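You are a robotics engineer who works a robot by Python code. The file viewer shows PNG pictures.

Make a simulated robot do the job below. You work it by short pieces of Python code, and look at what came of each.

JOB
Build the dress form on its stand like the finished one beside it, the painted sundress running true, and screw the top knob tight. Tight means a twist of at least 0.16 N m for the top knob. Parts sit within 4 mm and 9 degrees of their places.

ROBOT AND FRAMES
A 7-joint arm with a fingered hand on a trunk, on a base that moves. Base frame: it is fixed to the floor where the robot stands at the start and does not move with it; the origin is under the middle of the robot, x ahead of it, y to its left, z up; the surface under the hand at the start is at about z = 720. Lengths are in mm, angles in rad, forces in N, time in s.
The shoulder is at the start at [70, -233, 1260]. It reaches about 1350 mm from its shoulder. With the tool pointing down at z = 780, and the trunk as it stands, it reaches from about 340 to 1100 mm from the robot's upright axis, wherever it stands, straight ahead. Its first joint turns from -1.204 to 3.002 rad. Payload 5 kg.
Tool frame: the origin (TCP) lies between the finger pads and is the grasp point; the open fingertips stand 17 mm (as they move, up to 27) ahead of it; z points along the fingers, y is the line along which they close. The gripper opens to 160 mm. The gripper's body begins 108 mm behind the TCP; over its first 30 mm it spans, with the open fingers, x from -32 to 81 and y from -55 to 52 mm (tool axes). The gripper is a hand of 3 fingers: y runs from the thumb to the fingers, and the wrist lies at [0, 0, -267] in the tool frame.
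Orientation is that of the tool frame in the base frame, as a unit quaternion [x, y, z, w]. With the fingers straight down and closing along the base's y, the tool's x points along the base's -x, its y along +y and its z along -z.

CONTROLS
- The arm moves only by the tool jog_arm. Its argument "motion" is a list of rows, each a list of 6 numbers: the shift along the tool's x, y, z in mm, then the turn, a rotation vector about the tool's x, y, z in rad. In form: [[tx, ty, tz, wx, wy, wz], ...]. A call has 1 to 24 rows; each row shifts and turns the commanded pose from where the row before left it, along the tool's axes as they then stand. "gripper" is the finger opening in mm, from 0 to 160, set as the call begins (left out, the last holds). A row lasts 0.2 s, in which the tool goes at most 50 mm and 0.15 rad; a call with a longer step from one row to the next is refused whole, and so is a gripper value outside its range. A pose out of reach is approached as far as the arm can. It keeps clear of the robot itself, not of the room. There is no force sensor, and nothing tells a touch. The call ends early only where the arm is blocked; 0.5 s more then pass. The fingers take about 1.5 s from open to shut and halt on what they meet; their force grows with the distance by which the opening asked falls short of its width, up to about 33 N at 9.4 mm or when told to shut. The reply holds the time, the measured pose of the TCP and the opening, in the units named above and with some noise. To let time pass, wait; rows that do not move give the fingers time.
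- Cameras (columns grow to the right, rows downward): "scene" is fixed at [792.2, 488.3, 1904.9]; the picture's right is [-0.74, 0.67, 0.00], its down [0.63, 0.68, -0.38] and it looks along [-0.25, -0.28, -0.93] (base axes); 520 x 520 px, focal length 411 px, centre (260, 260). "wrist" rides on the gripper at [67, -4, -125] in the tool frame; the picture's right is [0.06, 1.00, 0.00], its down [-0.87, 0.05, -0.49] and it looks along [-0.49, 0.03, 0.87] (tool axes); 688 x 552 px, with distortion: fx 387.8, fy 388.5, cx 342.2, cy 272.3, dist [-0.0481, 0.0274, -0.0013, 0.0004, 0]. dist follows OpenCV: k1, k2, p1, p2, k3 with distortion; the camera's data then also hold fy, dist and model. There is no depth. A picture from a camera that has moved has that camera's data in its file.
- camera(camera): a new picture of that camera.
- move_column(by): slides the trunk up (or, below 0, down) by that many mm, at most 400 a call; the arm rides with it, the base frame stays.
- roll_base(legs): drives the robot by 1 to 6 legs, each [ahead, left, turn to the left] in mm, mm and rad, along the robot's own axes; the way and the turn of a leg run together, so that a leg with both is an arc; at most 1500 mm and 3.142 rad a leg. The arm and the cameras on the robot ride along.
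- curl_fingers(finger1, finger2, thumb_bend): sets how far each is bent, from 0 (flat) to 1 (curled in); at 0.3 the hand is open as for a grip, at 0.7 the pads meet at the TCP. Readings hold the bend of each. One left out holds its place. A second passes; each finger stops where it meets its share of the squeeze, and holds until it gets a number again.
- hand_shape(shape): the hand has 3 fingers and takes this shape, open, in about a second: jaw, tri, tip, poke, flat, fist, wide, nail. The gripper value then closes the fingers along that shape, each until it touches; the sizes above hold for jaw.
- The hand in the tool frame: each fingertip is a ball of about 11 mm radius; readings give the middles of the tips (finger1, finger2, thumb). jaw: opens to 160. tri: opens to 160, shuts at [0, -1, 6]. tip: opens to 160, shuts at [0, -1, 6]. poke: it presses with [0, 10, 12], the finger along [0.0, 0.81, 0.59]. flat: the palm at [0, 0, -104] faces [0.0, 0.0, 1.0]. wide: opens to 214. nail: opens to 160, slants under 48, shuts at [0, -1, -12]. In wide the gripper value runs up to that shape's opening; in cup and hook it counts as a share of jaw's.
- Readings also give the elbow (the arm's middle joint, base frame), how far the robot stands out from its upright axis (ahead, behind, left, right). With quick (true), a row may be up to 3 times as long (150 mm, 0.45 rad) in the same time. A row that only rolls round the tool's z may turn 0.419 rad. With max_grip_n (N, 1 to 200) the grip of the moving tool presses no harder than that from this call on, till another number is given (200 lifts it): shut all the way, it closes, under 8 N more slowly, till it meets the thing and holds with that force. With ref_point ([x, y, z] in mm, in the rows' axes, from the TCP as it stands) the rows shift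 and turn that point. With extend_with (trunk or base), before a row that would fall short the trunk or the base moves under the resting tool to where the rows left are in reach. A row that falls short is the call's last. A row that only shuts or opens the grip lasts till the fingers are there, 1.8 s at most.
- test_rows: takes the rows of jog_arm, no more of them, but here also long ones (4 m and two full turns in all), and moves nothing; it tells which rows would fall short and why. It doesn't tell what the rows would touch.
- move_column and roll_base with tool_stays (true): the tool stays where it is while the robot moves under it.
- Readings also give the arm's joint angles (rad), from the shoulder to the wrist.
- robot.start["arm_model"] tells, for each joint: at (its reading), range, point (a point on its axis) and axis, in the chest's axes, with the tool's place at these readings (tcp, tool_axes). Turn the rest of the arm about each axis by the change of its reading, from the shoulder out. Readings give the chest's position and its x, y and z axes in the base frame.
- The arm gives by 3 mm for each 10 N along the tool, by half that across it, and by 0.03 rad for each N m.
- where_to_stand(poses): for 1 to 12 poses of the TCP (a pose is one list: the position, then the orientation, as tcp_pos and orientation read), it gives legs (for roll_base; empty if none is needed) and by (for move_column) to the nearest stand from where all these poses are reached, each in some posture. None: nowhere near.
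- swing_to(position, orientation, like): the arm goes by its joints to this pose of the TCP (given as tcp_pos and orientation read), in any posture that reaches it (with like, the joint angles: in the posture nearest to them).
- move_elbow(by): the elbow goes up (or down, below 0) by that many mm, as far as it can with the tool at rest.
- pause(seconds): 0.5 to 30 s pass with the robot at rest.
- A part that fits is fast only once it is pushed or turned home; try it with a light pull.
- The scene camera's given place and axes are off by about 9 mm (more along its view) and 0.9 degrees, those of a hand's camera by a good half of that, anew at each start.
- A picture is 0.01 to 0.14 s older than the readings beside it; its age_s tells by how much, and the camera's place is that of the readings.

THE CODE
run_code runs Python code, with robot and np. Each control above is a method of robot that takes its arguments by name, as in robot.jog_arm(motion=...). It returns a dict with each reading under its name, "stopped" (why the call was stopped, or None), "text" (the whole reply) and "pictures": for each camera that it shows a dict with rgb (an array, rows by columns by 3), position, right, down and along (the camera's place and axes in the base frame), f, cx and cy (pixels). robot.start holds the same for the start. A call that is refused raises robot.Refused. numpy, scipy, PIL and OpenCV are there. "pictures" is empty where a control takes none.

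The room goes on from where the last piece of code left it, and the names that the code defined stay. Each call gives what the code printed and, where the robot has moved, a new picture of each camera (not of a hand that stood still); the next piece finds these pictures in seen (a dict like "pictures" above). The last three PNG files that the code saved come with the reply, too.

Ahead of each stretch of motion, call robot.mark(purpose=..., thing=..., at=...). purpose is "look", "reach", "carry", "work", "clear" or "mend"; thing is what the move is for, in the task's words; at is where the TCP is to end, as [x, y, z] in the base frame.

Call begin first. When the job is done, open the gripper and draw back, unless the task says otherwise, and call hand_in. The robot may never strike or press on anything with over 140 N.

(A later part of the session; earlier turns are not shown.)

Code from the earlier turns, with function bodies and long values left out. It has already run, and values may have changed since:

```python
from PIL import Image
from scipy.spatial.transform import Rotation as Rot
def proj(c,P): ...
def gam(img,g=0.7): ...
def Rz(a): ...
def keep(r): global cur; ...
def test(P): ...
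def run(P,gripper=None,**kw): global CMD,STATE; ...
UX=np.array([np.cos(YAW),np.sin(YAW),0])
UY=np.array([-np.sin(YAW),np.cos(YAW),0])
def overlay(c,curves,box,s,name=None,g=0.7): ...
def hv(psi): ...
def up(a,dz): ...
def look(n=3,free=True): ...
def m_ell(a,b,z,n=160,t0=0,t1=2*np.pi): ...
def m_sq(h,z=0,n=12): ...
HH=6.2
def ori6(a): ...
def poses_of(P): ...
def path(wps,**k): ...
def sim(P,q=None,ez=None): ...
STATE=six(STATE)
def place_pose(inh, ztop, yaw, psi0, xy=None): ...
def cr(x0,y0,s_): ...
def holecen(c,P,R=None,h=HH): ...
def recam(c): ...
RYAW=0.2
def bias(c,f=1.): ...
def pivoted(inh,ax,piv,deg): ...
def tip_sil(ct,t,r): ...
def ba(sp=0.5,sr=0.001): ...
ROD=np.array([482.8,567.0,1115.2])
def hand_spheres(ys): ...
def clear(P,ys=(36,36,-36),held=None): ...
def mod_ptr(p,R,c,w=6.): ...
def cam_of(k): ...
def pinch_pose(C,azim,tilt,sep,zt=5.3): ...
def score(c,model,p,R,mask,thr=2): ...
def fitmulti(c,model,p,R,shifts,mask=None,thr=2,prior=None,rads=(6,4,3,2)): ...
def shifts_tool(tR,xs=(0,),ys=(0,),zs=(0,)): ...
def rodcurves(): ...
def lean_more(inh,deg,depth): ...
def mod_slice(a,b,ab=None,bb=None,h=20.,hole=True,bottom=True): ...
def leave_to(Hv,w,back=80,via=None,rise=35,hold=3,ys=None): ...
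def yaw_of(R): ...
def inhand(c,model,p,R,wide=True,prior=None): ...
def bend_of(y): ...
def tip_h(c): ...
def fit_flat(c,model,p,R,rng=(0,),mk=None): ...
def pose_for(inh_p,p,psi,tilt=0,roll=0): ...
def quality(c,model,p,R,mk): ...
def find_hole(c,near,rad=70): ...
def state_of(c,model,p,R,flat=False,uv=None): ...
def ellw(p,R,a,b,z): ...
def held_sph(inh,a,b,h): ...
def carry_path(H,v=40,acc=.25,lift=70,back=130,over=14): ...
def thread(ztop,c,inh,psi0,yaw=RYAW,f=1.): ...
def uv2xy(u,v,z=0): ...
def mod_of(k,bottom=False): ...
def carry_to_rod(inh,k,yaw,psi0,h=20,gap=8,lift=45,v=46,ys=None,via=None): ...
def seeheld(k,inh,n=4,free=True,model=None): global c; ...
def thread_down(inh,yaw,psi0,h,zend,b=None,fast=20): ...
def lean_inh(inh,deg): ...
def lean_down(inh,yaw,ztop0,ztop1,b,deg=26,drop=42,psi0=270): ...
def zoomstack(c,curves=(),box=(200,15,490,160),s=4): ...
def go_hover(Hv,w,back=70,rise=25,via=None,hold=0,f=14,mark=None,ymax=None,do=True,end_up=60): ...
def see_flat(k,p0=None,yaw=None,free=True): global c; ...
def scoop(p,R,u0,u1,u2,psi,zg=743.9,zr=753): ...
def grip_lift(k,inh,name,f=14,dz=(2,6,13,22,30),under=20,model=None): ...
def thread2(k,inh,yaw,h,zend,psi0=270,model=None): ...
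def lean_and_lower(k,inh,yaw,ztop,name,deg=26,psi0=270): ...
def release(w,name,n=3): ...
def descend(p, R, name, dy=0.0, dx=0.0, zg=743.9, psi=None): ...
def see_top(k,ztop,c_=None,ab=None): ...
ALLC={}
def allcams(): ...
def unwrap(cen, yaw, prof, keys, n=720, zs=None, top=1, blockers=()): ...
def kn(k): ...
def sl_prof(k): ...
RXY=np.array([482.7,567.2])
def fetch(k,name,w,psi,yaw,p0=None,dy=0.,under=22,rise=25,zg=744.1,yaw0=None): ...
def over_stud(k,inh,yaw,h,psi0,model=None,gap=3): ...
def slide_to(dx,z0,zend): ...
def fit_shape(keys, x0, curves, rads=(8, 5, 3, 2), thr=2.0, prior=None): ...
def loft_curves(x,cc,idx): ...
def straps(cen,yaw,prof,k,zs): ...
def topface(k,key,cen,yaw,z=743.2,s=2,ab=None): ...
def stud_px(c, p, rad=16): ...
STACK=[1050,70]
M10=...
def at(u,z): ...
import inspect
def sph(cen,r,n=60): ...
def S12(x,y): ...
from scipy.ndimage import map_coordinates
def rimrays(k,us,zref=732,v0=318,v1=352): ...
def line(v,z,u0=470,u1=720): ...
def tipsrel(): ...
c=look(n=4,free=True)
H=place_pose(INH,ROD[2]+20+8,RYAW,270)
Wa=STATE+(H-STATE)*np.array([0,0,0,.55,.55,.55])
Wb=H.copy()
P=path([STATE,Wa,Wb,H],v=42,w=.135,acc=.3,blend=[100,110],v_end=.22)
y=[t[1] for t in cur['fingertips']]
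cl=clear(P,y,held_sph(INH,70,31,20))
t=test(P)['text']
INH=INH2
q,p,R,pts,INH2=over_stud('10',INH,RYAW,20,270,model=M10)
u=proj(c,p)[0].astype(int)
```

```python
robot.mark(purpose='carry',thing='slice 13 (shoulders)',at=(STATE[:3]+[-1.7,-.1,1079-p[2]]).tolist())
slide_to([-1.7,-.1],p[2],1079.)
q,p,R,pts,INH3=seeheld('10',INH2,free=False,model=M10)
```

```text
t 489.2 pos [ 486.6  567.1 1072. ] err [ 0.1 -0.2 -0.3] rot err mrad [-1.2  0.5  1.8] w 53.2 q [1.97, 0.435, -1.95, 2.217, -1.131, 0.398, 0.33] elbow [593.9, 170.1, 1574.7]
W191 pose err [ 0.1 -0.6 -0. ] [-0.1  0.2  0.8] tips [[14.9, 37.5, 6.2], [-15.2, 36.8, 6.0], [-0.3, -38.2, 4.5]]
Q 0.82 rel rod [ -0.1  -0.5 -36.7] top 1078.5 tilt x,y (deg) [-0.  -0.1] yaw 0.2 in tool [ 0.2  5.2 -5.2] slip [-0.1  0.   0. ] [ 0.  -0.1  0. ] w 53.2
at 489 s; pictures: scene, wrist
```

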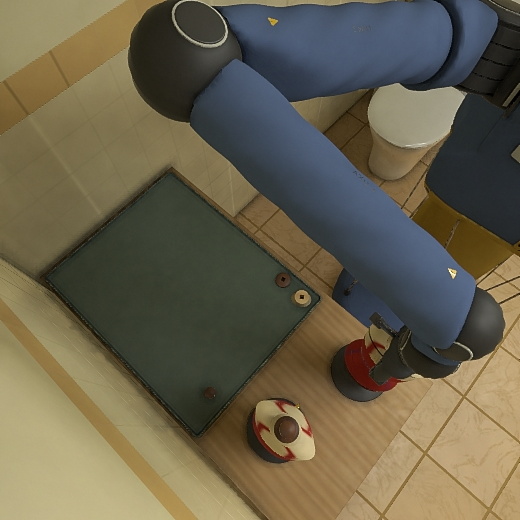

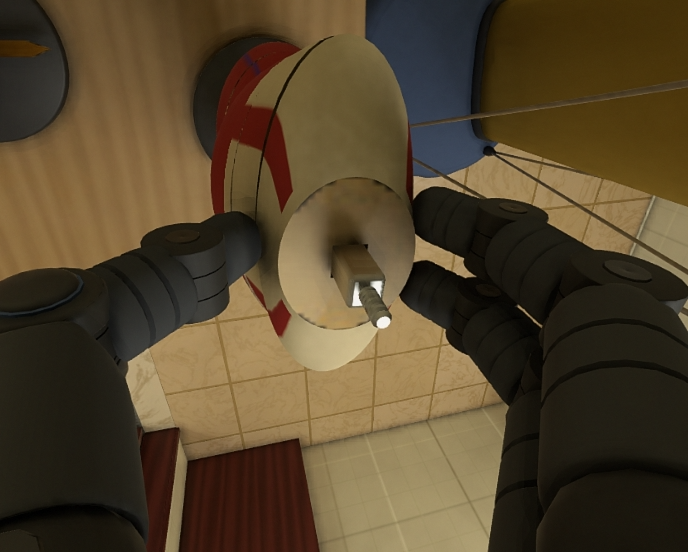

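```python
release(70,'slice 13 (shoulders)')
c=look(n=4)
p,R,pts=see_top('10',1070.,ab=(30,25))
STACK[0]=1070
allcams()
ims=[]
for k in('W181','W183','W188','W0'):
    cc=ALLC[k];u=proj(cc,np.array([453,268,735.]))[0].astype(int);w=130 if k!='W0' else 78
    im=Image.fromarray(gam(cc['rgb'],.5)).crop((u[0]-w,u[1]-w//2,u[0]+w,u[1]+w//2)).resize((780,390),Image.BICUBIC);ims.append(np.array(im))
Image.fromarray(np.vstack([np.hstack(ims[:2]),np.hstack(ims[2:])])).save('z1.png')
```

```text
released 490.8 69.5 [[14.9, 44.6, 5.9], [-14.8, 45.6, 6.0], [-0.1, -47.2, 5.2]]
W192 pose err [ 0.3 -0.8  0. ] [-1.  -1.   0.5] tips [[14.9, 44.6, 5.9], [-14.8, 45.6, 6.0], [-0.1, -47.2, 5.2]]
fit n 189 med 0.07 inl 0.95 sd [0.1 0.2 0.6 0.6 0.9 1.6]
top [ 482.6  566.5 1069.3] tilt x,y (deg) [ 0.1 -0.3] yaw -1.4
at 491 s; pictures: scene, wrist, z1.png
```

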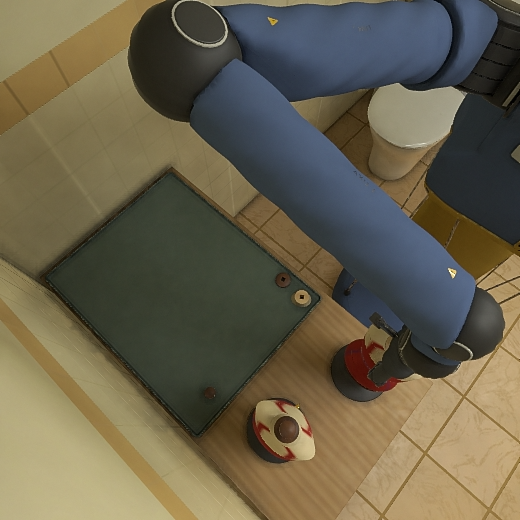

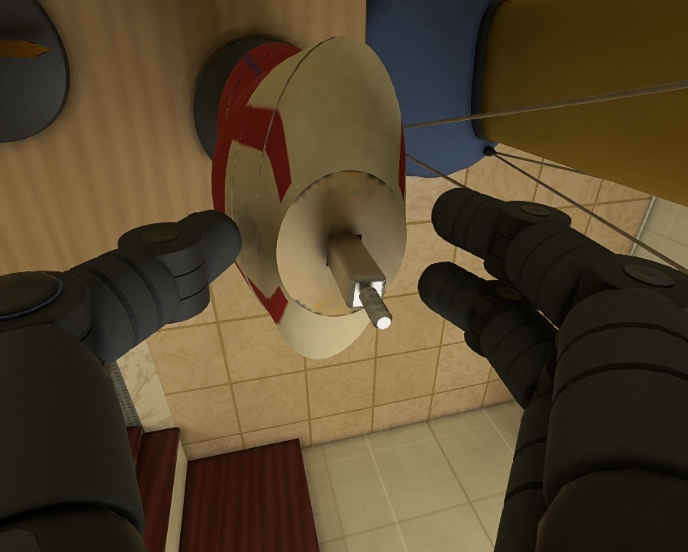

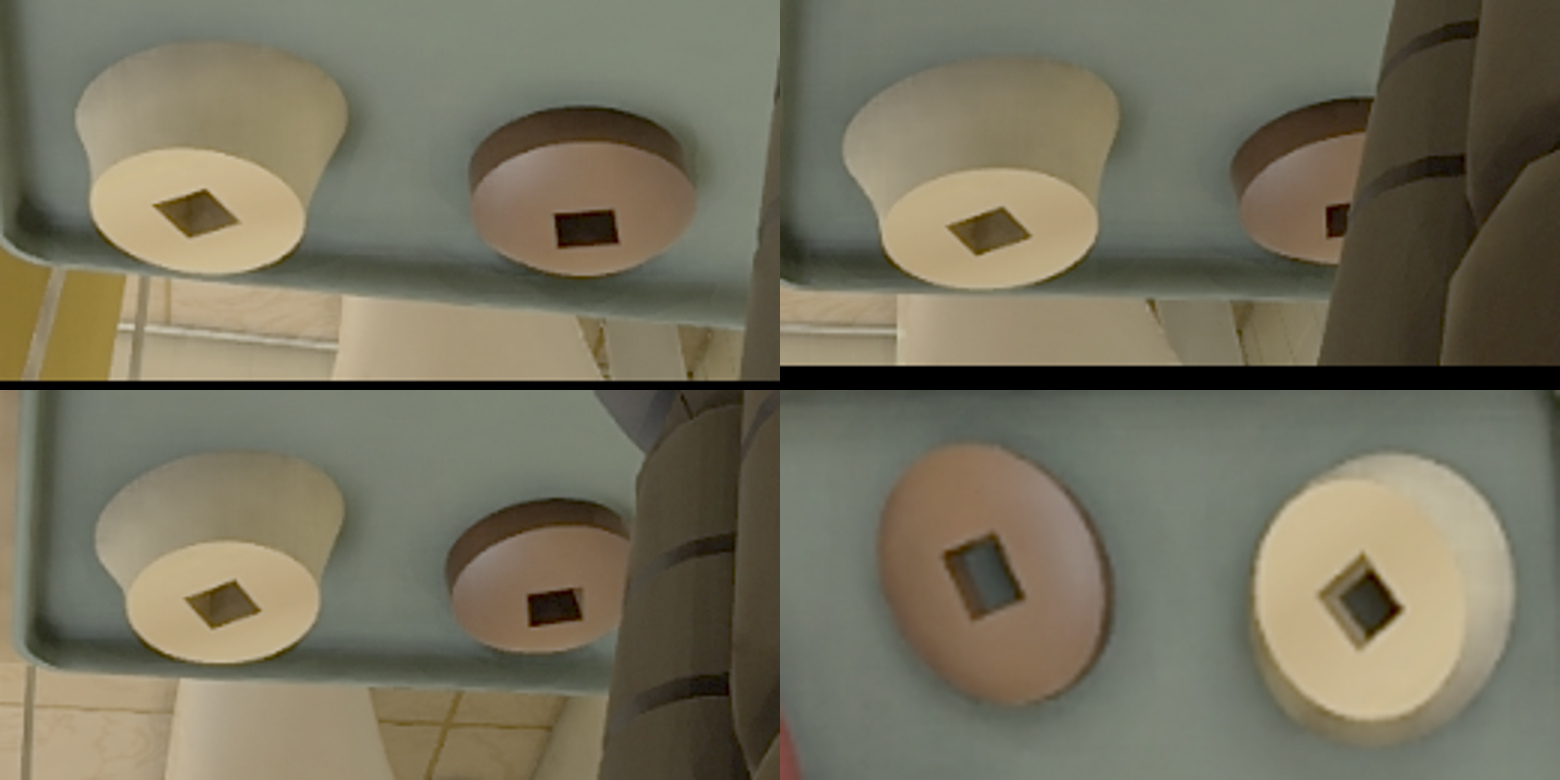

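```python
keys=['W181','W182','W183','W186','W188','W0','W7','W8','W9','W163','W170']
for y0 in(40,130):
    x,n=fit_shape(keys,[453,307,743.7,y0,22,22,27,27],loft_curves,prior=[5,5,1.,15,3,3,6,6]);print(x.round(1),n)
XN=x
def cap_curves(x,cc,idx):
    cx,cy,z1,z2,yw,r,z0=x;R=Rz(np.radians(yw));p=np.array([cx,cy,0])
    Pt,Tt=m_ell(r,r,z1,120);Pb,Tb=m_ell(r,r,z0,120);Ph,Th=m_sq(HH);Ph=Ph+[0,0,z2]
    if idx is None:
        e=R.T@(cc['position']-p);n=Pb*[1,1,0]/r;v=e-Pb;v/=np.linalg.norm(v,axis=1)[:,None];idx=(n*v).sum(1)>.15
    return np.vstack([Pt[idx],Pb[idx],Ph])@R.T+p,np.vstack([Tt[idx],Tb[idx],Th])@R.T,idx
xc,n=fit_shape(['W181','W188','W0','W7','W9','W163','W170','W137'],[452.5,229,731,736,15,22.5,723.7],cap_curves,prior=[5,5,5,5,15,3,.5]);print(xc.round(1),n)
ims=[]
for k in('W181','W188','W0','W7'):
    cc=ALLC[k];u=proj(cc,np.array([453,268,735.]))[0].astype(int);w={'W0':78,'W7':195}.get(k,130)
    box=[max(u[0]-w,0),max(u[1]-w//2,0)];box=[min(box[0],688-2*w),min(box[1],552-w)];box+=[box[0]+2*w,box[1]+w]
    im=overlay(cc,[(loft_curves(XN,cc,None)[0],(255,0,0)),(cap_curves(xc,cc,None)[0],(0,255,0))],box,780//(2*w),g=.5);ims.append(im)
Image.fromarray(np.vstack([np.hstack(ims[:2]),np.hstack(ims[2:])])).save('z1.png')
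```

```text
[452.9 307.5 743.9  39.2  21.   21.   29.8  25. ] [225, 225, 224, 226, 228, 253, 74, 46, 31, 228, 234]
[452.9 307.5 743.9 129.2  21.   21.   25.   29.8] [225, 225, 224, 226, 228, 253, 74, 46, 31, 228, 234]
[453.3 228.4 732.5 736.3  21.4  23.3 724.6] [125, 39, 115, 0, 0, 146, 140, 49]
at 491 s; pictures: z1.png
```

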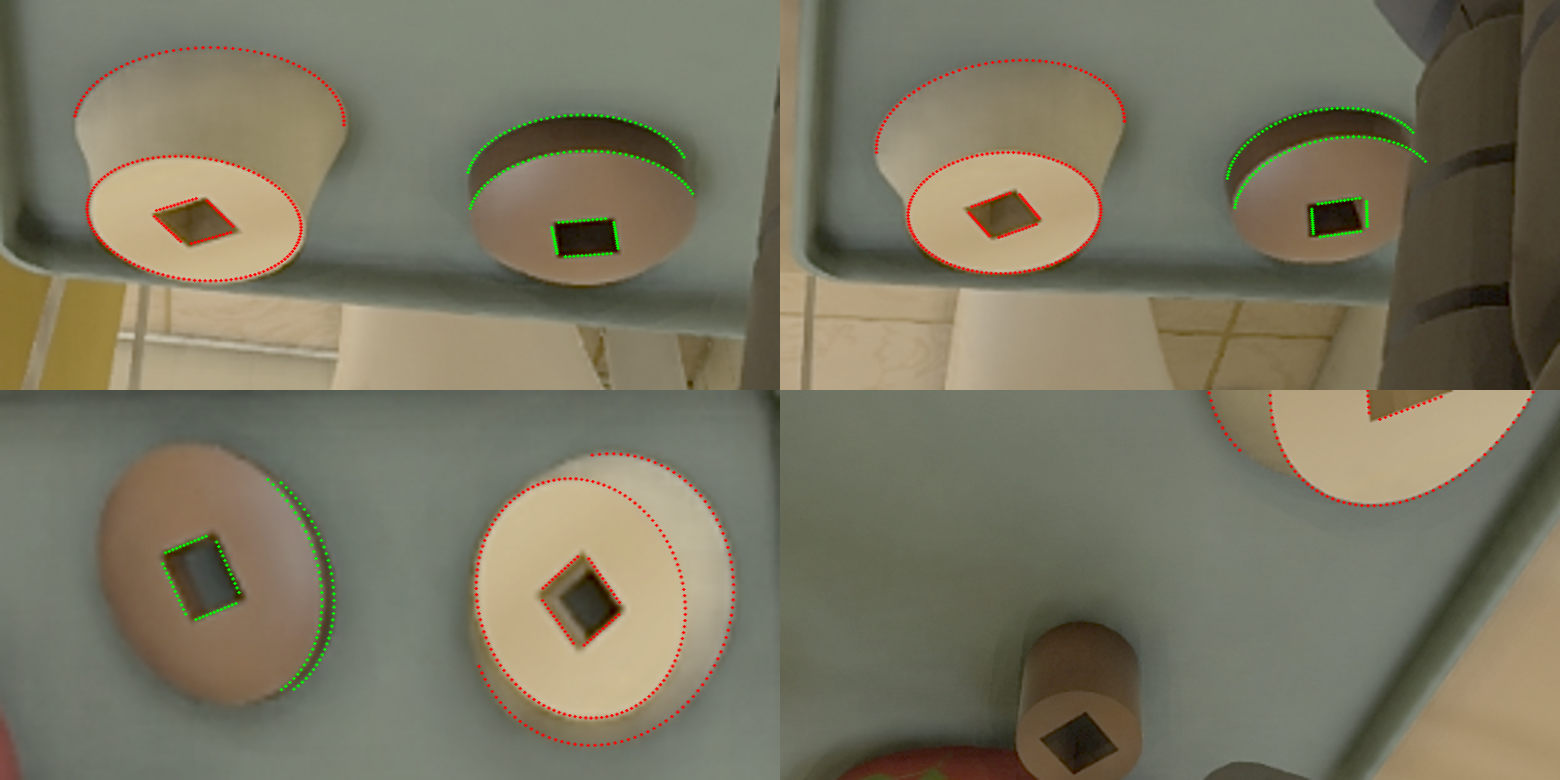

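```python
def uline(u,z,v0=140,v1=310): return np.array([uv2xy(u+.006*(v-266),v,z) for v in np.linspace(v0,v1,60)])
ims=[]
for k in('W181','W0','W163','W188'):
    cc=ALLC[k];u=proj(cc,np.array([uv2xy(445,240,730.)]))[0].astype(int);w={'W0':78,'W163':78}.get(k,130)
    box=[max(u[0]-w,0),max(u[1]-w//2,0)];box=[min(box[0],688-2*w),min(box[1],552-w)];box+=[box[0]+2*w,box[1]+w]
    im=overlay(cc,[(uline(430,733),(255,0,0)),(uline(435,733),(0,255,0)),(uline(440,733),(0,100,255))],box,780//(2*w),g=.5);ims.append(im)
Image.fromarray(np.vstack([np.hstack(ims[:2]),np.hstack(ims[2:])])).save('z1.png')
for k in('W181','W0','W163','W188','W170','W1','W33','W35'):
    cc=ALLC[k];im=cc['rgb'].astype(float);us=np.arange(424,446,1.);P_=np.array([uv2xy(u,226,733) for u in us]);uv=proj(cc,P_)
    col=np.stack([map_coordinates(im[...,j],[uv[:,1],uv[:,0]],order=1) for j in range(3)],1)
    print(k,'cam u,z',round(cc['position']@UX),round(cc['position'][2]),[(int(u),int(a[0]-a[1]),int(a[1])) for u,a in zip(us,col)])
```

```text
W181 cam u,z 703 874 [(424, 20, 111), (425, 20, 111), (426, 20, 111), (427, 20, 111), (428, 20, 111), (429, 20, 111), (430, 19, 110), (431, 17, 112), (432, 12, 105), (433, 6, 90), (434, 0, 71), (435, -2, 58), (436, -3, 51), (437, -3, 47), (438, -3, 43), (439, -3, 37), (440, -3, 35), (441, -2, 32), (442, -2, 30), (443, -1, 27), (444, -1, 25), (445, -1, 24)]
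W0 cam u,z 492 1194 [(424, 0, 0), (425, 0, 0), (426, 0, 0), (427, 0, 0), (428, 0, 0), (429, 0, 0), (430, 0, 0), (431, 0, 0), (432, 0, 0), (433, 0, 0), (434, 0, 0), (435, 0, 0), (436, 0, 0), (437, 0, 0), (438, 0, 0), (439, 0, 0), (440, 0, 0), (441, -5, 36), (442, -5, 42), (443, -5, 46), (444, -5, 49), (445, -6, 52)]
W163 cam u,z 595 1155 [(424, 7, 38), (425, 7, 37), (426, 6, 35), (427, 6, 33), (428, 6, 33), (429, 6, 33), (430, 8, 36), (431, 11, 49), (432, 12, 58), (433, 10, 61), (434, 5, 61), (435, 0, 61), (436, -3, 63), (437, -3, 57), (438, -4, 41), (439, -3, 33), (440, -4, 31), (441, -4, 32), (442, -4, 32), (443, -4, 34), (444, -4, 39), (445, -4, 44)]
W188 cam u,z 704 905 [(424, 13, 78), (425, 13, 78), (426, 13, 78), (427, 13, 78), (428, 13, 77), (429, 13, 77), (430, 13, 77), (431, 13, 77), (432, 11, 77), (433, 8, 77), (434, 2, 77), (435, -1, 66), (436, -3, 53), (437, -4, 43), (438, -2, 38), (439, -2, 33), (440, -2, 29), (441, -2, 27), (442, -2, 25), (443, -2, 23), (444, -2, 23), (445, -2, 22)]
W170 cam u,z 595 1174 [(424, 20, 70), (425, 20, 68), (426, 19, 68), (427, 19, 68), (428, 19, 67), (429, 18, 65), (430, 17, 63), (431, 16, 62), (432, 15, 58), (433, 12, 57), (434, 7, 58), (435, 3, 58), (436, -1, 52), (437, -2, 51), (438, -3, 42), (439, -3, 34), (440, -3, 29), (441, -3, 29), (442, -4, 31), (443, -4, 35), (444, -4, 39), (445, -5, 43)]
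W1 cam u,z 492 1322 [(424, 0, 0), (425, 0, 0), (426, 0, 0), (427, 16, 67), (428, 16, 67), (429, 15, 67), (430, 15, 62), (431, 13, 57), (432, 9, 58), (433, 3, 62), (434, -1, 63), (435, -3, 60), (436, -4, 48), (437, -3, 38), (438, -4, 34), (439, -4, 33), (440, -4, 36), (441, -4, 42), (442, -4, 44), (443, -4, 45), (444, -4, 46), (445, -4, 46)]
W33 cam u,z 449 1254 [(424, 18, 67), (425, 17, 65), (426, 17, 64), (427, 17, 64), (428, 17, 63), (429, 17, 64), (430, 16, 64), (431, 15, 61), (432, 13, 55), (433, 9, 55), (434, 2, 57), (435, -2, 60), (436, -4, 63), (437, -5, 54), (438, -4, 43), (439, -3, 36), (440, -3, 35), (441, -4, 38), (442, -4, 44), (443, -5, 48), (444, -5, 49), (445, -5, 50)]
W35 cam u,z 449 1149 [(424, 19, 69), (425, 18, 69), (426, 18, 68), (427, 17, 61), (428, 17, 61), (429, 17, 61), (430, 16, 61), (431, 16, 63), (432, 15, 58), (433, 13, 55), (434, 9, 56), (435, 2, 60), (436, -3, 63), (437, -4, 64), (438, -3, 53), (439, -3, 40), (440, -4, 37), (441, -5, 38), (442, -5, 41), (443, -4, 46), (444, -5, 45), (445, -5, 47)]
at 491 s; pictures: z1.png
```

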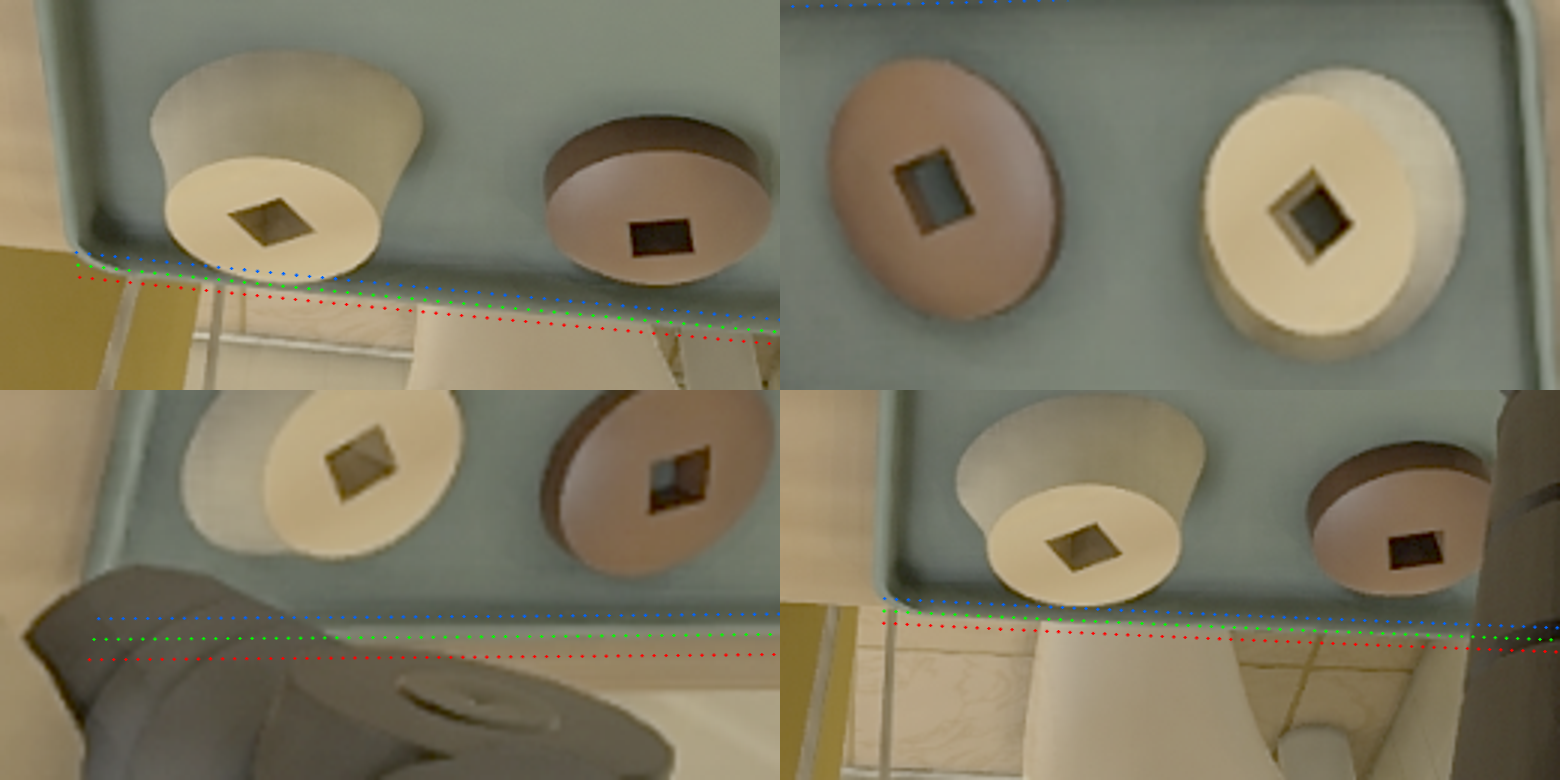

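```python
MN=mod_slice(21,21,29.8,25.)
PN=np.array([452.9,307.5,743.9]);RN=Rz(np.radians(39.2))
Hv=np.r_[PN[:2],783,129.2,0,0]
A=STATE+np.r_[hv(STATE[3])*75+[0,0,40],-3,0,3]
Wm=np.r_[470,375,1010,232,0,-7]
B=Hv+np.r_[2,8,55,22,0,-1]
P=path([STATE,A,Wm,B,Hv],blend=[45,90,50],w=.146,v=48)
cl=clear(P,(46,46,-47));t=test(P)['text'];print(len(P),cl,t[:160]);print(P.round())
```

```text
21 {'rod': (23.7, 0), 'stack': (-12.0, 0), 'model': (116.7, 0), 'back': (335.0, 0), 'right': (581.2, 16), 'floor': (40.2, 20)} every row is in reach
fingertips at the last pose, as now bent (base frame): [[478.0, 347.0, 777.0], [497.0, 323.0, 777.0], [416.0, 277.0, 779.0]]
[[ 487.  554. 1080.  270.   -1.  -13.]
 [ 487.  526. 1094.  269.   -1.  -12.]
 [ 485.  483. 1099.  264.   -1.  -10.]
 [ 481.  454. 1079.  256.   -0.  -10.]
 [ 478.  428. 1056.  248.   -0.   -9.]
 [ 474.  404. 1034.  240.   -0.   -8.]
 [ 471.  385. 1013.  232.   -0.   -7.]
 [ 469.  372.  994.  224.   -0.   -6.]
 [ 467.  363.  977.  216.    0.   -6.]
 [ 466.  358.  960.  208.    0.   -5.]
 [ 464.  352.  943.  201.    0.   -5.]
 [ 463.  346.  926.  193.    0.   -4.]
 [ 461.  340.  909.  185.    0.   -3.]
 [ 460.  334.  893.  177.    0.   -3.]
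 [ 458.  329.  876.  169.    0.   -2.]
 [ 457.  323.  859.  161.    0.   -2.]
 [ 455.  317.  842.  153.    0.   -1.]
 [ 454.  313.  823.  145.    0.   -1.]
 [ 454.  310.  803.  137.    0.   -0.]
 [ 453.  308.  790.  132.    0.   -0.]
 [ 453.  308.  783.  129.    0.    0.]]
at 491 s; pictures: scene, wrist
```

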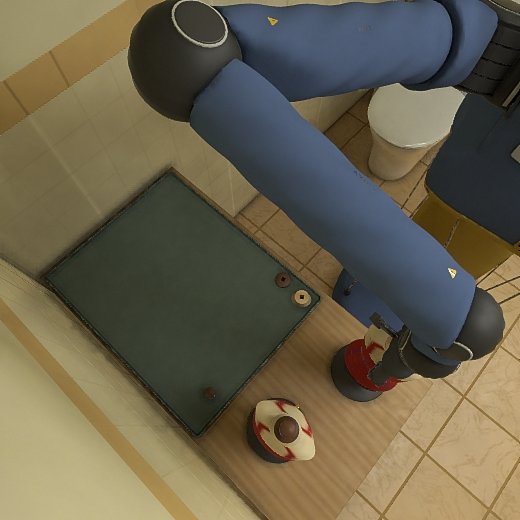

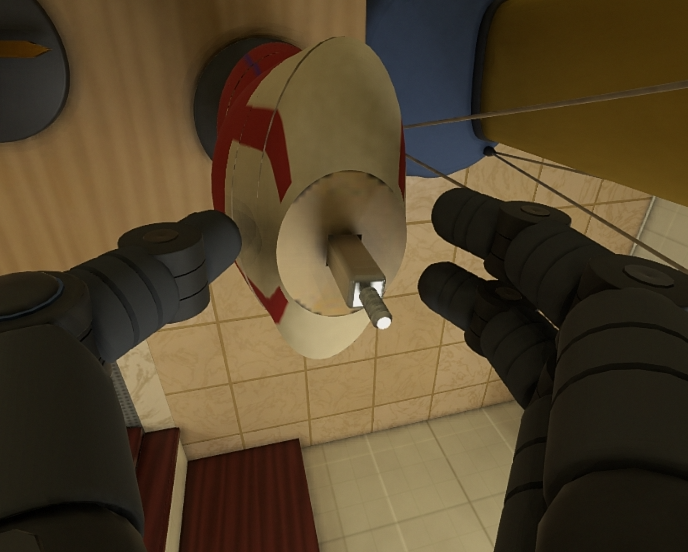

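```python
cl=clear(P[1:],(46,46,-47));print(cl);assert cl['stack'][0]>3
robot.mark(purpose='reach',thing='neck',at=Hv[:3].tolist())
run(P)
c=look()
q,p,R,pts,inh=state_of(c,MN,PN,RN,flat=True)
print('u,v',p@UX,p@UY)
overlay(c,[(pts,(255,0,0)),(uline(437.5,733),(0,255,0)),(line(308,733,430,540),(0,255,0))],(170,80,520,360),3,'z1.png',g=.5);
```

```text
{'rod': (31.0, 0), 'stack': (-4.4, 0), 'model': (119.7, 0), 'back': (342.2, 0), 'right': (581.2, 15), 'floor': (40.2, 19)}
Traceback (most recent call last):
  File "code211", line 1, in <module>
    cl=clear(P[1:],(46,46,-47));print(cl);assert cl['stack'][0]>3
                                                 ^^^^^^^^^^^^^^^^
AssertionError
at 491 s; pictures: none, as the robot has not moved
```

```python
def stackpts(rings):
    t=np.linspace(0,2*np.pi,72,endpoint=False);o=[]
    for (z0,a0,b0),(z1,a1,b1) in zip(rings[:-1],rings[1:]):
        for f in np.linspace(0,1,9):
            a,b=a0+(a1-a0)*f,b0+(b1-b0)*f;o.append(np.c_[RXY[0]+b*np.cos(t),RXY[1]+a*np.sin(t),np.full(72,z0+(z1-z0)*f)])
    return np.vstack(o)
RINGS=[(810,75,60),(1010,72,52),(1030,70,42),(1050,70.1,31),(1070,30,25),(1070,6,6)]
from scipy.spatial import cKDTree
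def gap_stack(P,ys):
    T_=cKDTree(stackpts(RINGS));S=hand_spheres(ys);o=[]
    Q=[a for i in range(len(P)-1) for a in np.linspace(P[i],P[i+1],4,endpoint=False)]+[P[-1]]
    return np.array([(T_.query(S[:,:3]@ori6(a).T+a[:3])[0]-S[:,3]).min() for a in Q]).round(1)
g=gap_stack(np.vstack([STATE,P]),(45,45,-47));print(g[:24],g.min());assert g.min()>4
robot.mark(purpose='reach',thing='neck',at=Hv[:3].tolist())
run(P)
c=look()
q,p,R,pts,inh=state_of(c,MN,PN,RN,flat=True)
print('u,v',p@UX,p@UY)
overlay(c,[(pts,(255,0,0)),(uline(437.5,733),(0,255,0)),(line(308,733,430,540),(0,255,0))],(170,80,520,360),3,'z1.png',g=.5);
```

```text
[ 5.4  6.6  7.3  8.3  9.2 11.5 14.3 17.9 22.  26.6 31.5 36.8 41.8 40.1 38.4 36.9 36.2 36.  37.  39.  42.1 45.2 48.6 51.7] 5.4
t 495.5 pos [453.3 307.7 784.5] err [0.4 0.2 1.5] rot err mrad [-3.6  1.7 -0.4] w 69.8 q [1.415, 0.932, -2.122, 2.295, -1.098, -0.508, 2.304] elbow [490.6, -75.9, 1325.7]
W193 pose err [-0.  -0.4  1.2] [-3.3  1.   0.1] tips [[14.9, 44.6, 5.9], [-14.8, 45.6, 6.0], [-0.1, -47.2, 5.2]]
Q 1.00 [453.3 307.9 744.6] tilt x,y (deg) [ 0.1 -0.2] yaw 40.3 in tool [ 0.5  0.9 39.6] [-0.006, -0.003, -1.0] tips [[44.0, 13.8, 33.5], [44.5, -15.9, 33.5], [-48.0, 0.5, 34.5]]
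u,v 478.8347585139755 266.39882025863955
at 495 s; pictures: scene, wrist, z1.png
```

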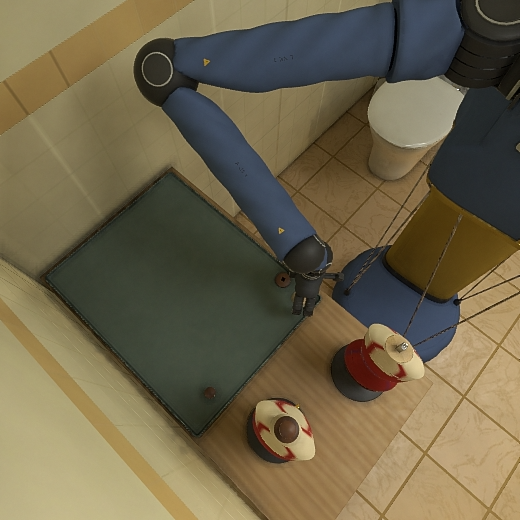

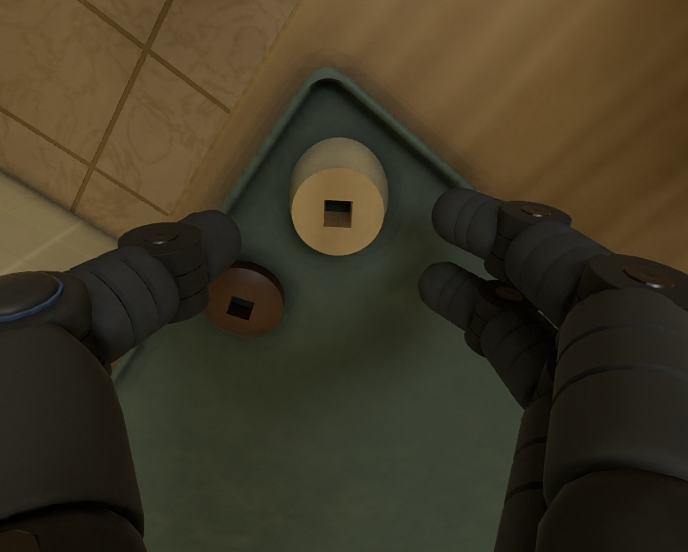

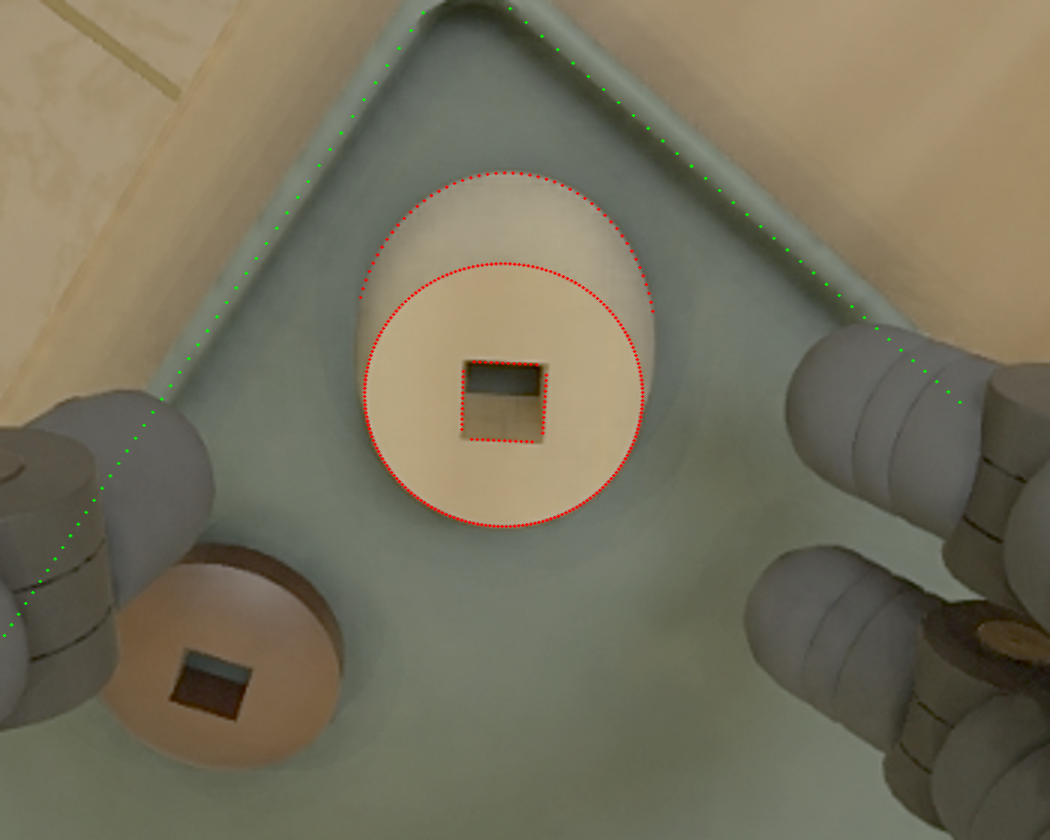

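```python
G=STATE+np.r_[hv(129.2)*0.6,0.8,0,0];G[2]=STATE[2]-37.8
d=STATE[2]-G[2];rows=[]
for f,g in((.7,.15),(1,.42),(1,.72),(1,.92),(1,1.)):
    a=STATE+(G-STATE)*f;a[2]=STATE[2]-d*g;rows.append(a)
robot.mark(purpose='reach',thing='neck',at=G[:3].tolist())
run(np.array(rows),gripper=45,max_grip_n=12)
c=look(free=False)
q,p,R,pts,inh=state_of(c,MN,p,R,flat=True)
```

```text
t 496.8 pos [453.3 306.5 744.7] err [ 0.8 -1.5 -0.5] rot err mrad [-3.6  1.7  1.7] w 44.9 q [1.347, 0.92, -2.122, 2.234, -1.042, -0.539, 2.225] elbow [493.6, -72.3, 1301.3]
W194 pose err [ 0.9 -1.6 -0.4] [-2.   2.6  1.3] tips [[15.1, 32.5, 7.0], [-14.1, 32.8, 6.9], [-0.2, -33.8, 4.1]]
Q 1.00 [454.  307.7 743.7] tilt x,y (deg) [ 0.2 -0.2] yaw 39.8 in tool [0.7 1.3 1.1] [-0.005, -0.004, -1.0] tips [[31.1, 14.5, -6.1], [31.5, -14.7, -5.9], [-35.1, -1.0, -2.9]]
at 497 s; pictures: scene, wrist
```

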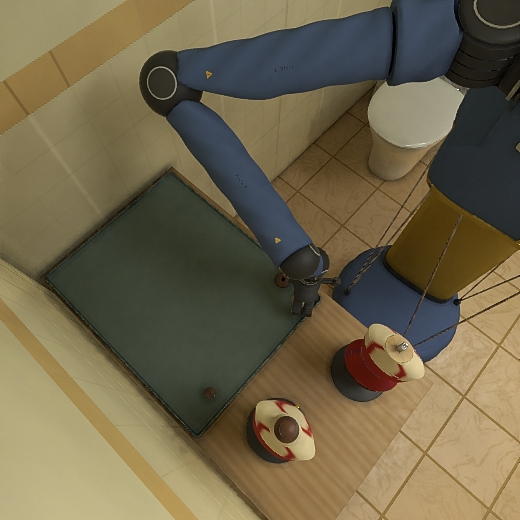

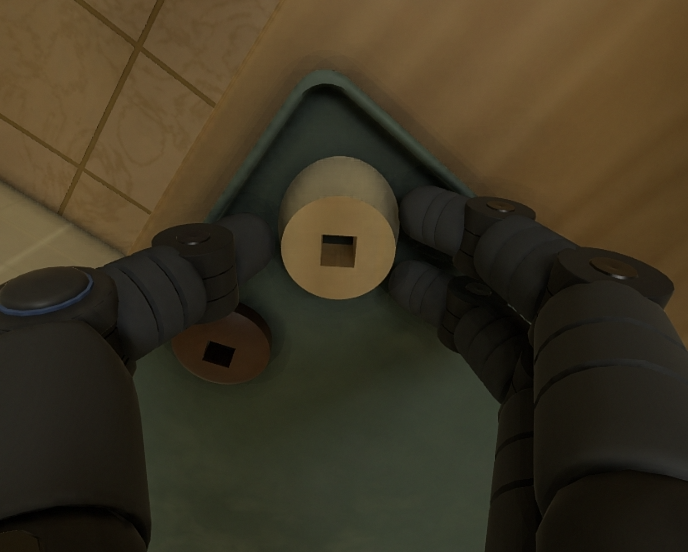

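```python
G=STATE+[0,0,0,0,0,-2.8]
run(np.array([G,G,G]),gripper=24,max_grip_n=12)
robot.mark(purpose='carry',thing='neck',at=up(STATE,32)[:3].tolist())
run(np.array([up(STATE,d) for d in (2,7,18,32)]))
I0=(Rot.from_rotvec([np.radians(2.8),0,0]).as_matrix()@inh[0],Rot.from_rotvec([np.radians(2.8),0,0]).as_matrix()@inh[1])
q,p,R,pts,INH=seeheld('neck',I0,free=False,model=MN)
tp,tR=c['tool'];print('tips in neck',[(R.T@(tp+tR@np.array(t)-p)).round(1).tolist() for t in cur['fingertips']])
```

```text
t 497.8 pos [452.9 306.9 744.8] err [ 0.4 -1.1 -0.4] rot err mrad [-4.5  0.6  0.8] w 36.3 q [1.332, 0.953, -2.121, 2.253, -0.993, -0.593, 2.182] elbow [479.9, -88.4, 1298.6]
t 499.0 pos [452.6 306.  777.6] err [ 0.1 -2.   0.4] rot err mrad [-0.8 -1.1  0.8] w 36.1 q [1.375, 0.97, -2.1, 2.304, -1.052, -0.567, 2.232] elbow [477.9, -87.9, 1314.2]
W195 pose err [-0.5 -1.5  0.5] [-2.2 -1.7  0.8] tips [[14.8, 27.5, 6.2], [-15.4, 29.3, 6.2], [0.2, -30.2, 5.1]]
Q 1.00 rel rod [ -29.3 -260.  -338.1] top 777.1 tilt x,y (deg) [-0.6 -1. ] yaw 41.8 in tool [-0.5  1.4  0.6] slip [-1.2  0.2 -0.6] [-0.9  0.3 -2. ] w 36.1
tips in neck [[26.7, 14.5, -5.0], [27.5, -15.8, -4.6], [-31.5, 1.6, -5.4]]
at 499 s; pictures: scene, wrist
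```

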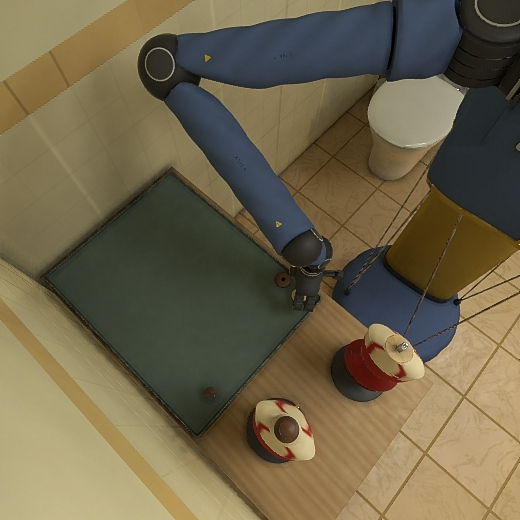

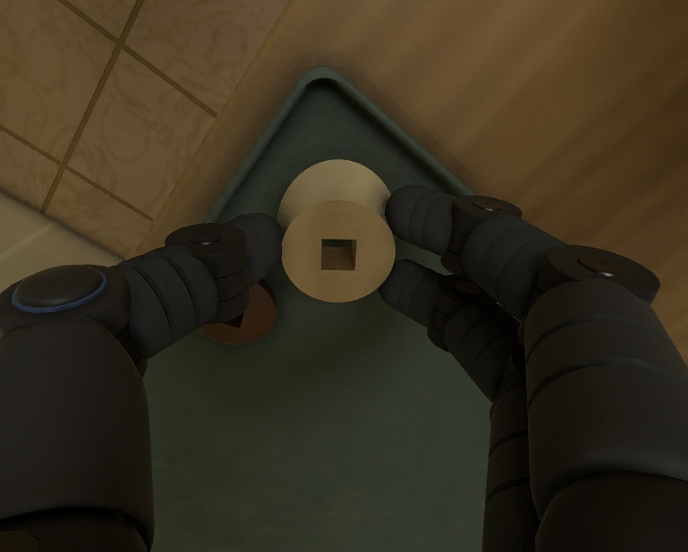

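```python
NY=RYAW+180
H=place_pose(INH,ROD[2]+20+8,NY,270);print(H)
Wa=STATE+(H-STATE)*np.array([0,0,0,.3,.3,.3]);Wa[:3]=[490,310,830]
Wb=H.copy();Wb[:3]=[H[0]+10,H[1]-135,H[2]+12];Wb[3:]=H[3:]+(STATE-H)[3:]*.16
P=path([STATE,Wa,Wb,H],v=44,w=.146,acc=.3,blend=[80,110],v_end=.25)
y=[t[1] for t in cur['fingertips']];cl=clear(P,y,held_sph(INH,30,25,20));t=test(P)['text'];print(len(P),cl,t[:200])
assert 'every row' in t and len(P)<=24 and cl['rod'][0]>6 and cl['stack'][0]>15
robot.mark(purpose='carry',thing='neck',at=H[:3].tolist())
run(P)
q,p,R,pts,INH2=seeheld('neck',INH,model=MN)
```

```text
[ 484.2  566.4 1143.7  268.5    0.6   -1.7]
20 {'rod': (8.1, 19), 'stack': (44.3, 13), 'model': (158.4, 16), 'back': (370.3, 19), 'right': (569.0, 4), 'floor': (35.2, 0)} every row is in reach
fingertips at the last pose, as now bent (base frame): [[454.0, 552.0, 1138.0], [454.0, 582.0, 1138.0], [513.0, 566.0, 1138.0]]
t 503.5 pos [ 482.9  566.7 1142.1] err [-1.3  0.3 -1.6] rot err mrad [1.1 1.9 1.3] w 36.0 q [2.066, 0.436, -1.866, 2.344, -1.185, 0.284, 0.499] elbow [576.0, 165.4, 1642.4]
W196 pose err [-0.5  0.8 -1.3] [0.4 0.4 0.9] tips [[14.8, 27.5, 6.2], [-15.4, 29.3, 6.2], [0.2, -30.2, 5.1]]
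Q 0.87 rel rod [-0.5  1.  26.6] top 1141.8 tilt x,y (deg) [0.1 0.1] yaw -179.2 in tool [-0.7  1.5  0.7] slip [-0.2  0.   0.1] [-0.1  0.1 -0.6] w 36.0
at 503 s; pictures: scene, wrist
```

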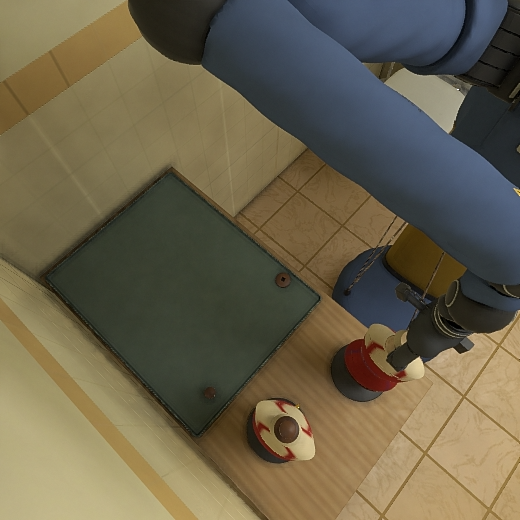

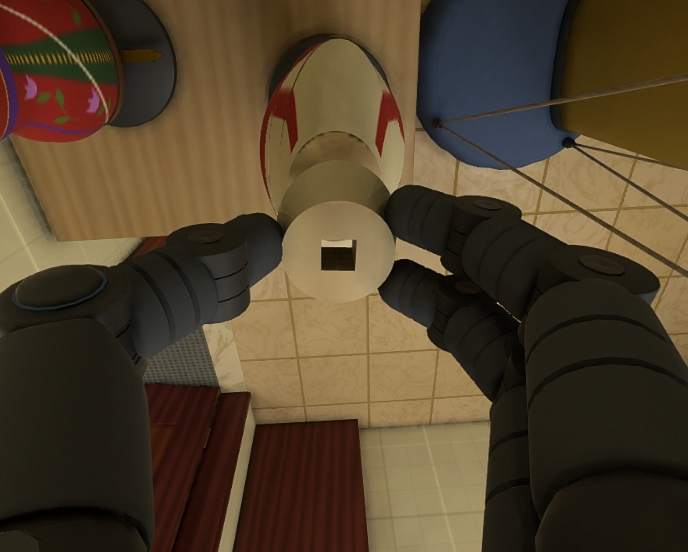

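```python
INH=INH2
robot.mark(purpose='carry',thing='neck',at=[484.2,566.5,1123])
q,p,R,pts,INH2=over_stud('neck',INH,NY,20,270,model=MN)
u=proj(c,p)[0].astype(int)
overlay(c,rodcurves()+[(pts,(255,0,0))],(u[0]-40,u[1]-40,u[0]+40,u[1]+40),11,'z1.png',g=.6);
```

```text
t 504.6 pos [ 484.   566.4 1121.3] err [-0.8  0.5 -1.7] rot err mrad [1.9 0.4 0.4] w 36.0 q [2.033, 0.433, -1.881, 2.344, -1.182, 0.241, 0.506] elbow [581.6, 167.6, 1621.9]
W197 pose err [-1.   0.2 -1.1] [2.  0.5 1.3] tips [[14.8, 27.5, 6.2], [-15.4, 29.3, 6.2], [0.2, -30.2, 5.1]]
Q 0.89 rel rod [-0.5 -0.1  6.1] top 1121.3 tilt x,y (deg) [-0.1 -0.1] yaw 179.9 in tool [-0.7  1.5  0.7] slip [ 0. -0.  0.] [ 0.1 -0.   0.4] w 36.0
at 505 s; pictures: scene, wrist, z1.png
```

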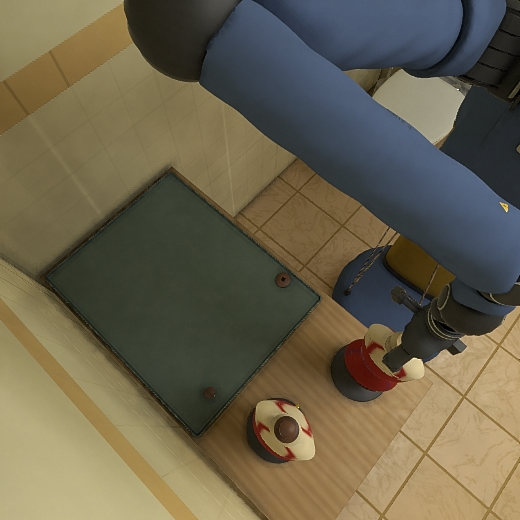

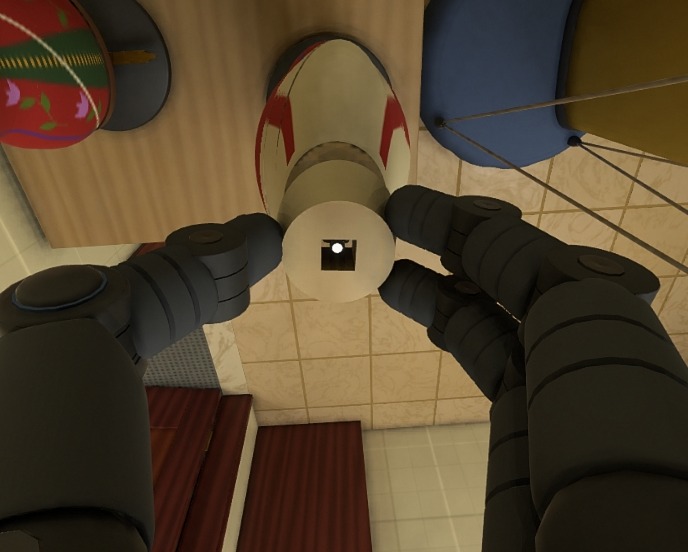

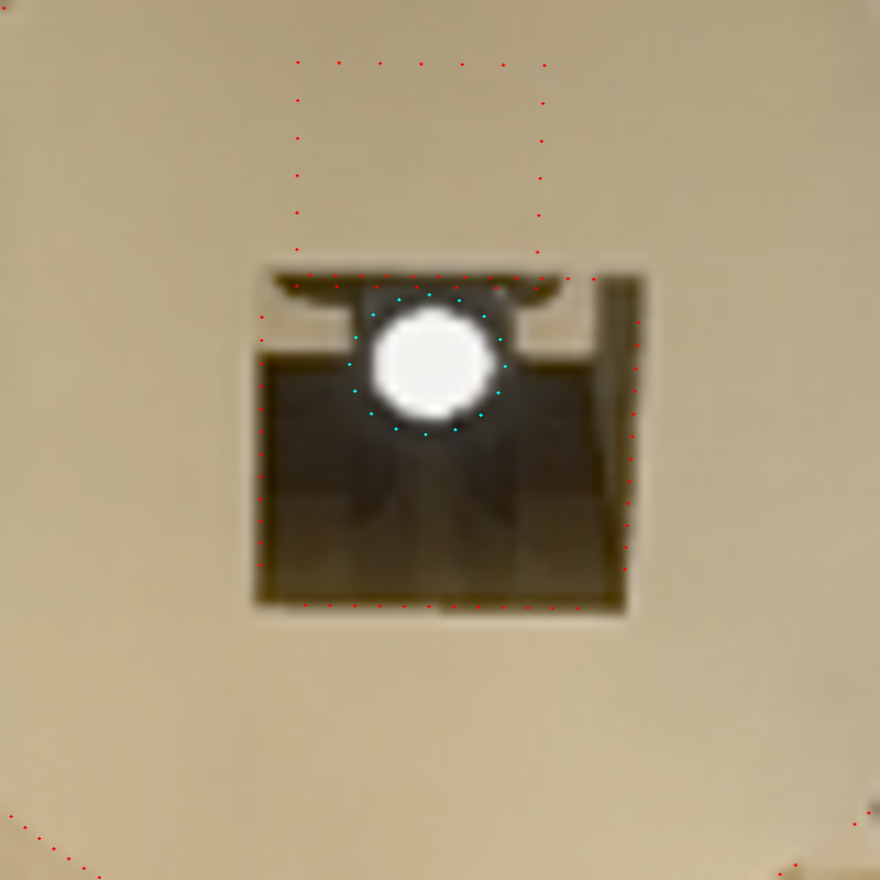

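```python
robot.mark(purpose='carry',thing='neck',at=(STATE[:3]+[.2,0,1090-p[2]]).tolist())
slide_to([.1,0],p[2],1089.8)
q,p,R,pts,INH3=seeheld('neck',INH2,free=False,model=MN)
```

```text
t 506.4 pos [ 484.3  566.1 1091.9] err [-0.6  0.2  0.3] rot err mrad [1.9 0.4 0.4] w 35.7 q [1.986, 0.419, -1.918, 2.339, -1.168, 0.173, 0.501] elbow [592.9, 173.8, 1603.9]
W198 pose err [-0.2  0.3  0.2] [1.4 1.7 0.8] tips [[14.8, 27.5, 6.2], [-15.4, 29.3, 6.2], [0.2, -30.2, 5.1]]
Q 0.89 rel rod [  0.2   0.  -24.1] top 1091.1 tilt x,y (deg) [-0.2  0.4] yaw 179.7 in tool [-0.7  1.7  0.7] slip [ 0.   0.2 -0. ] [0.2 0.4 0.2] w 35.7
at 506 s; pictures: scene, wrist
```

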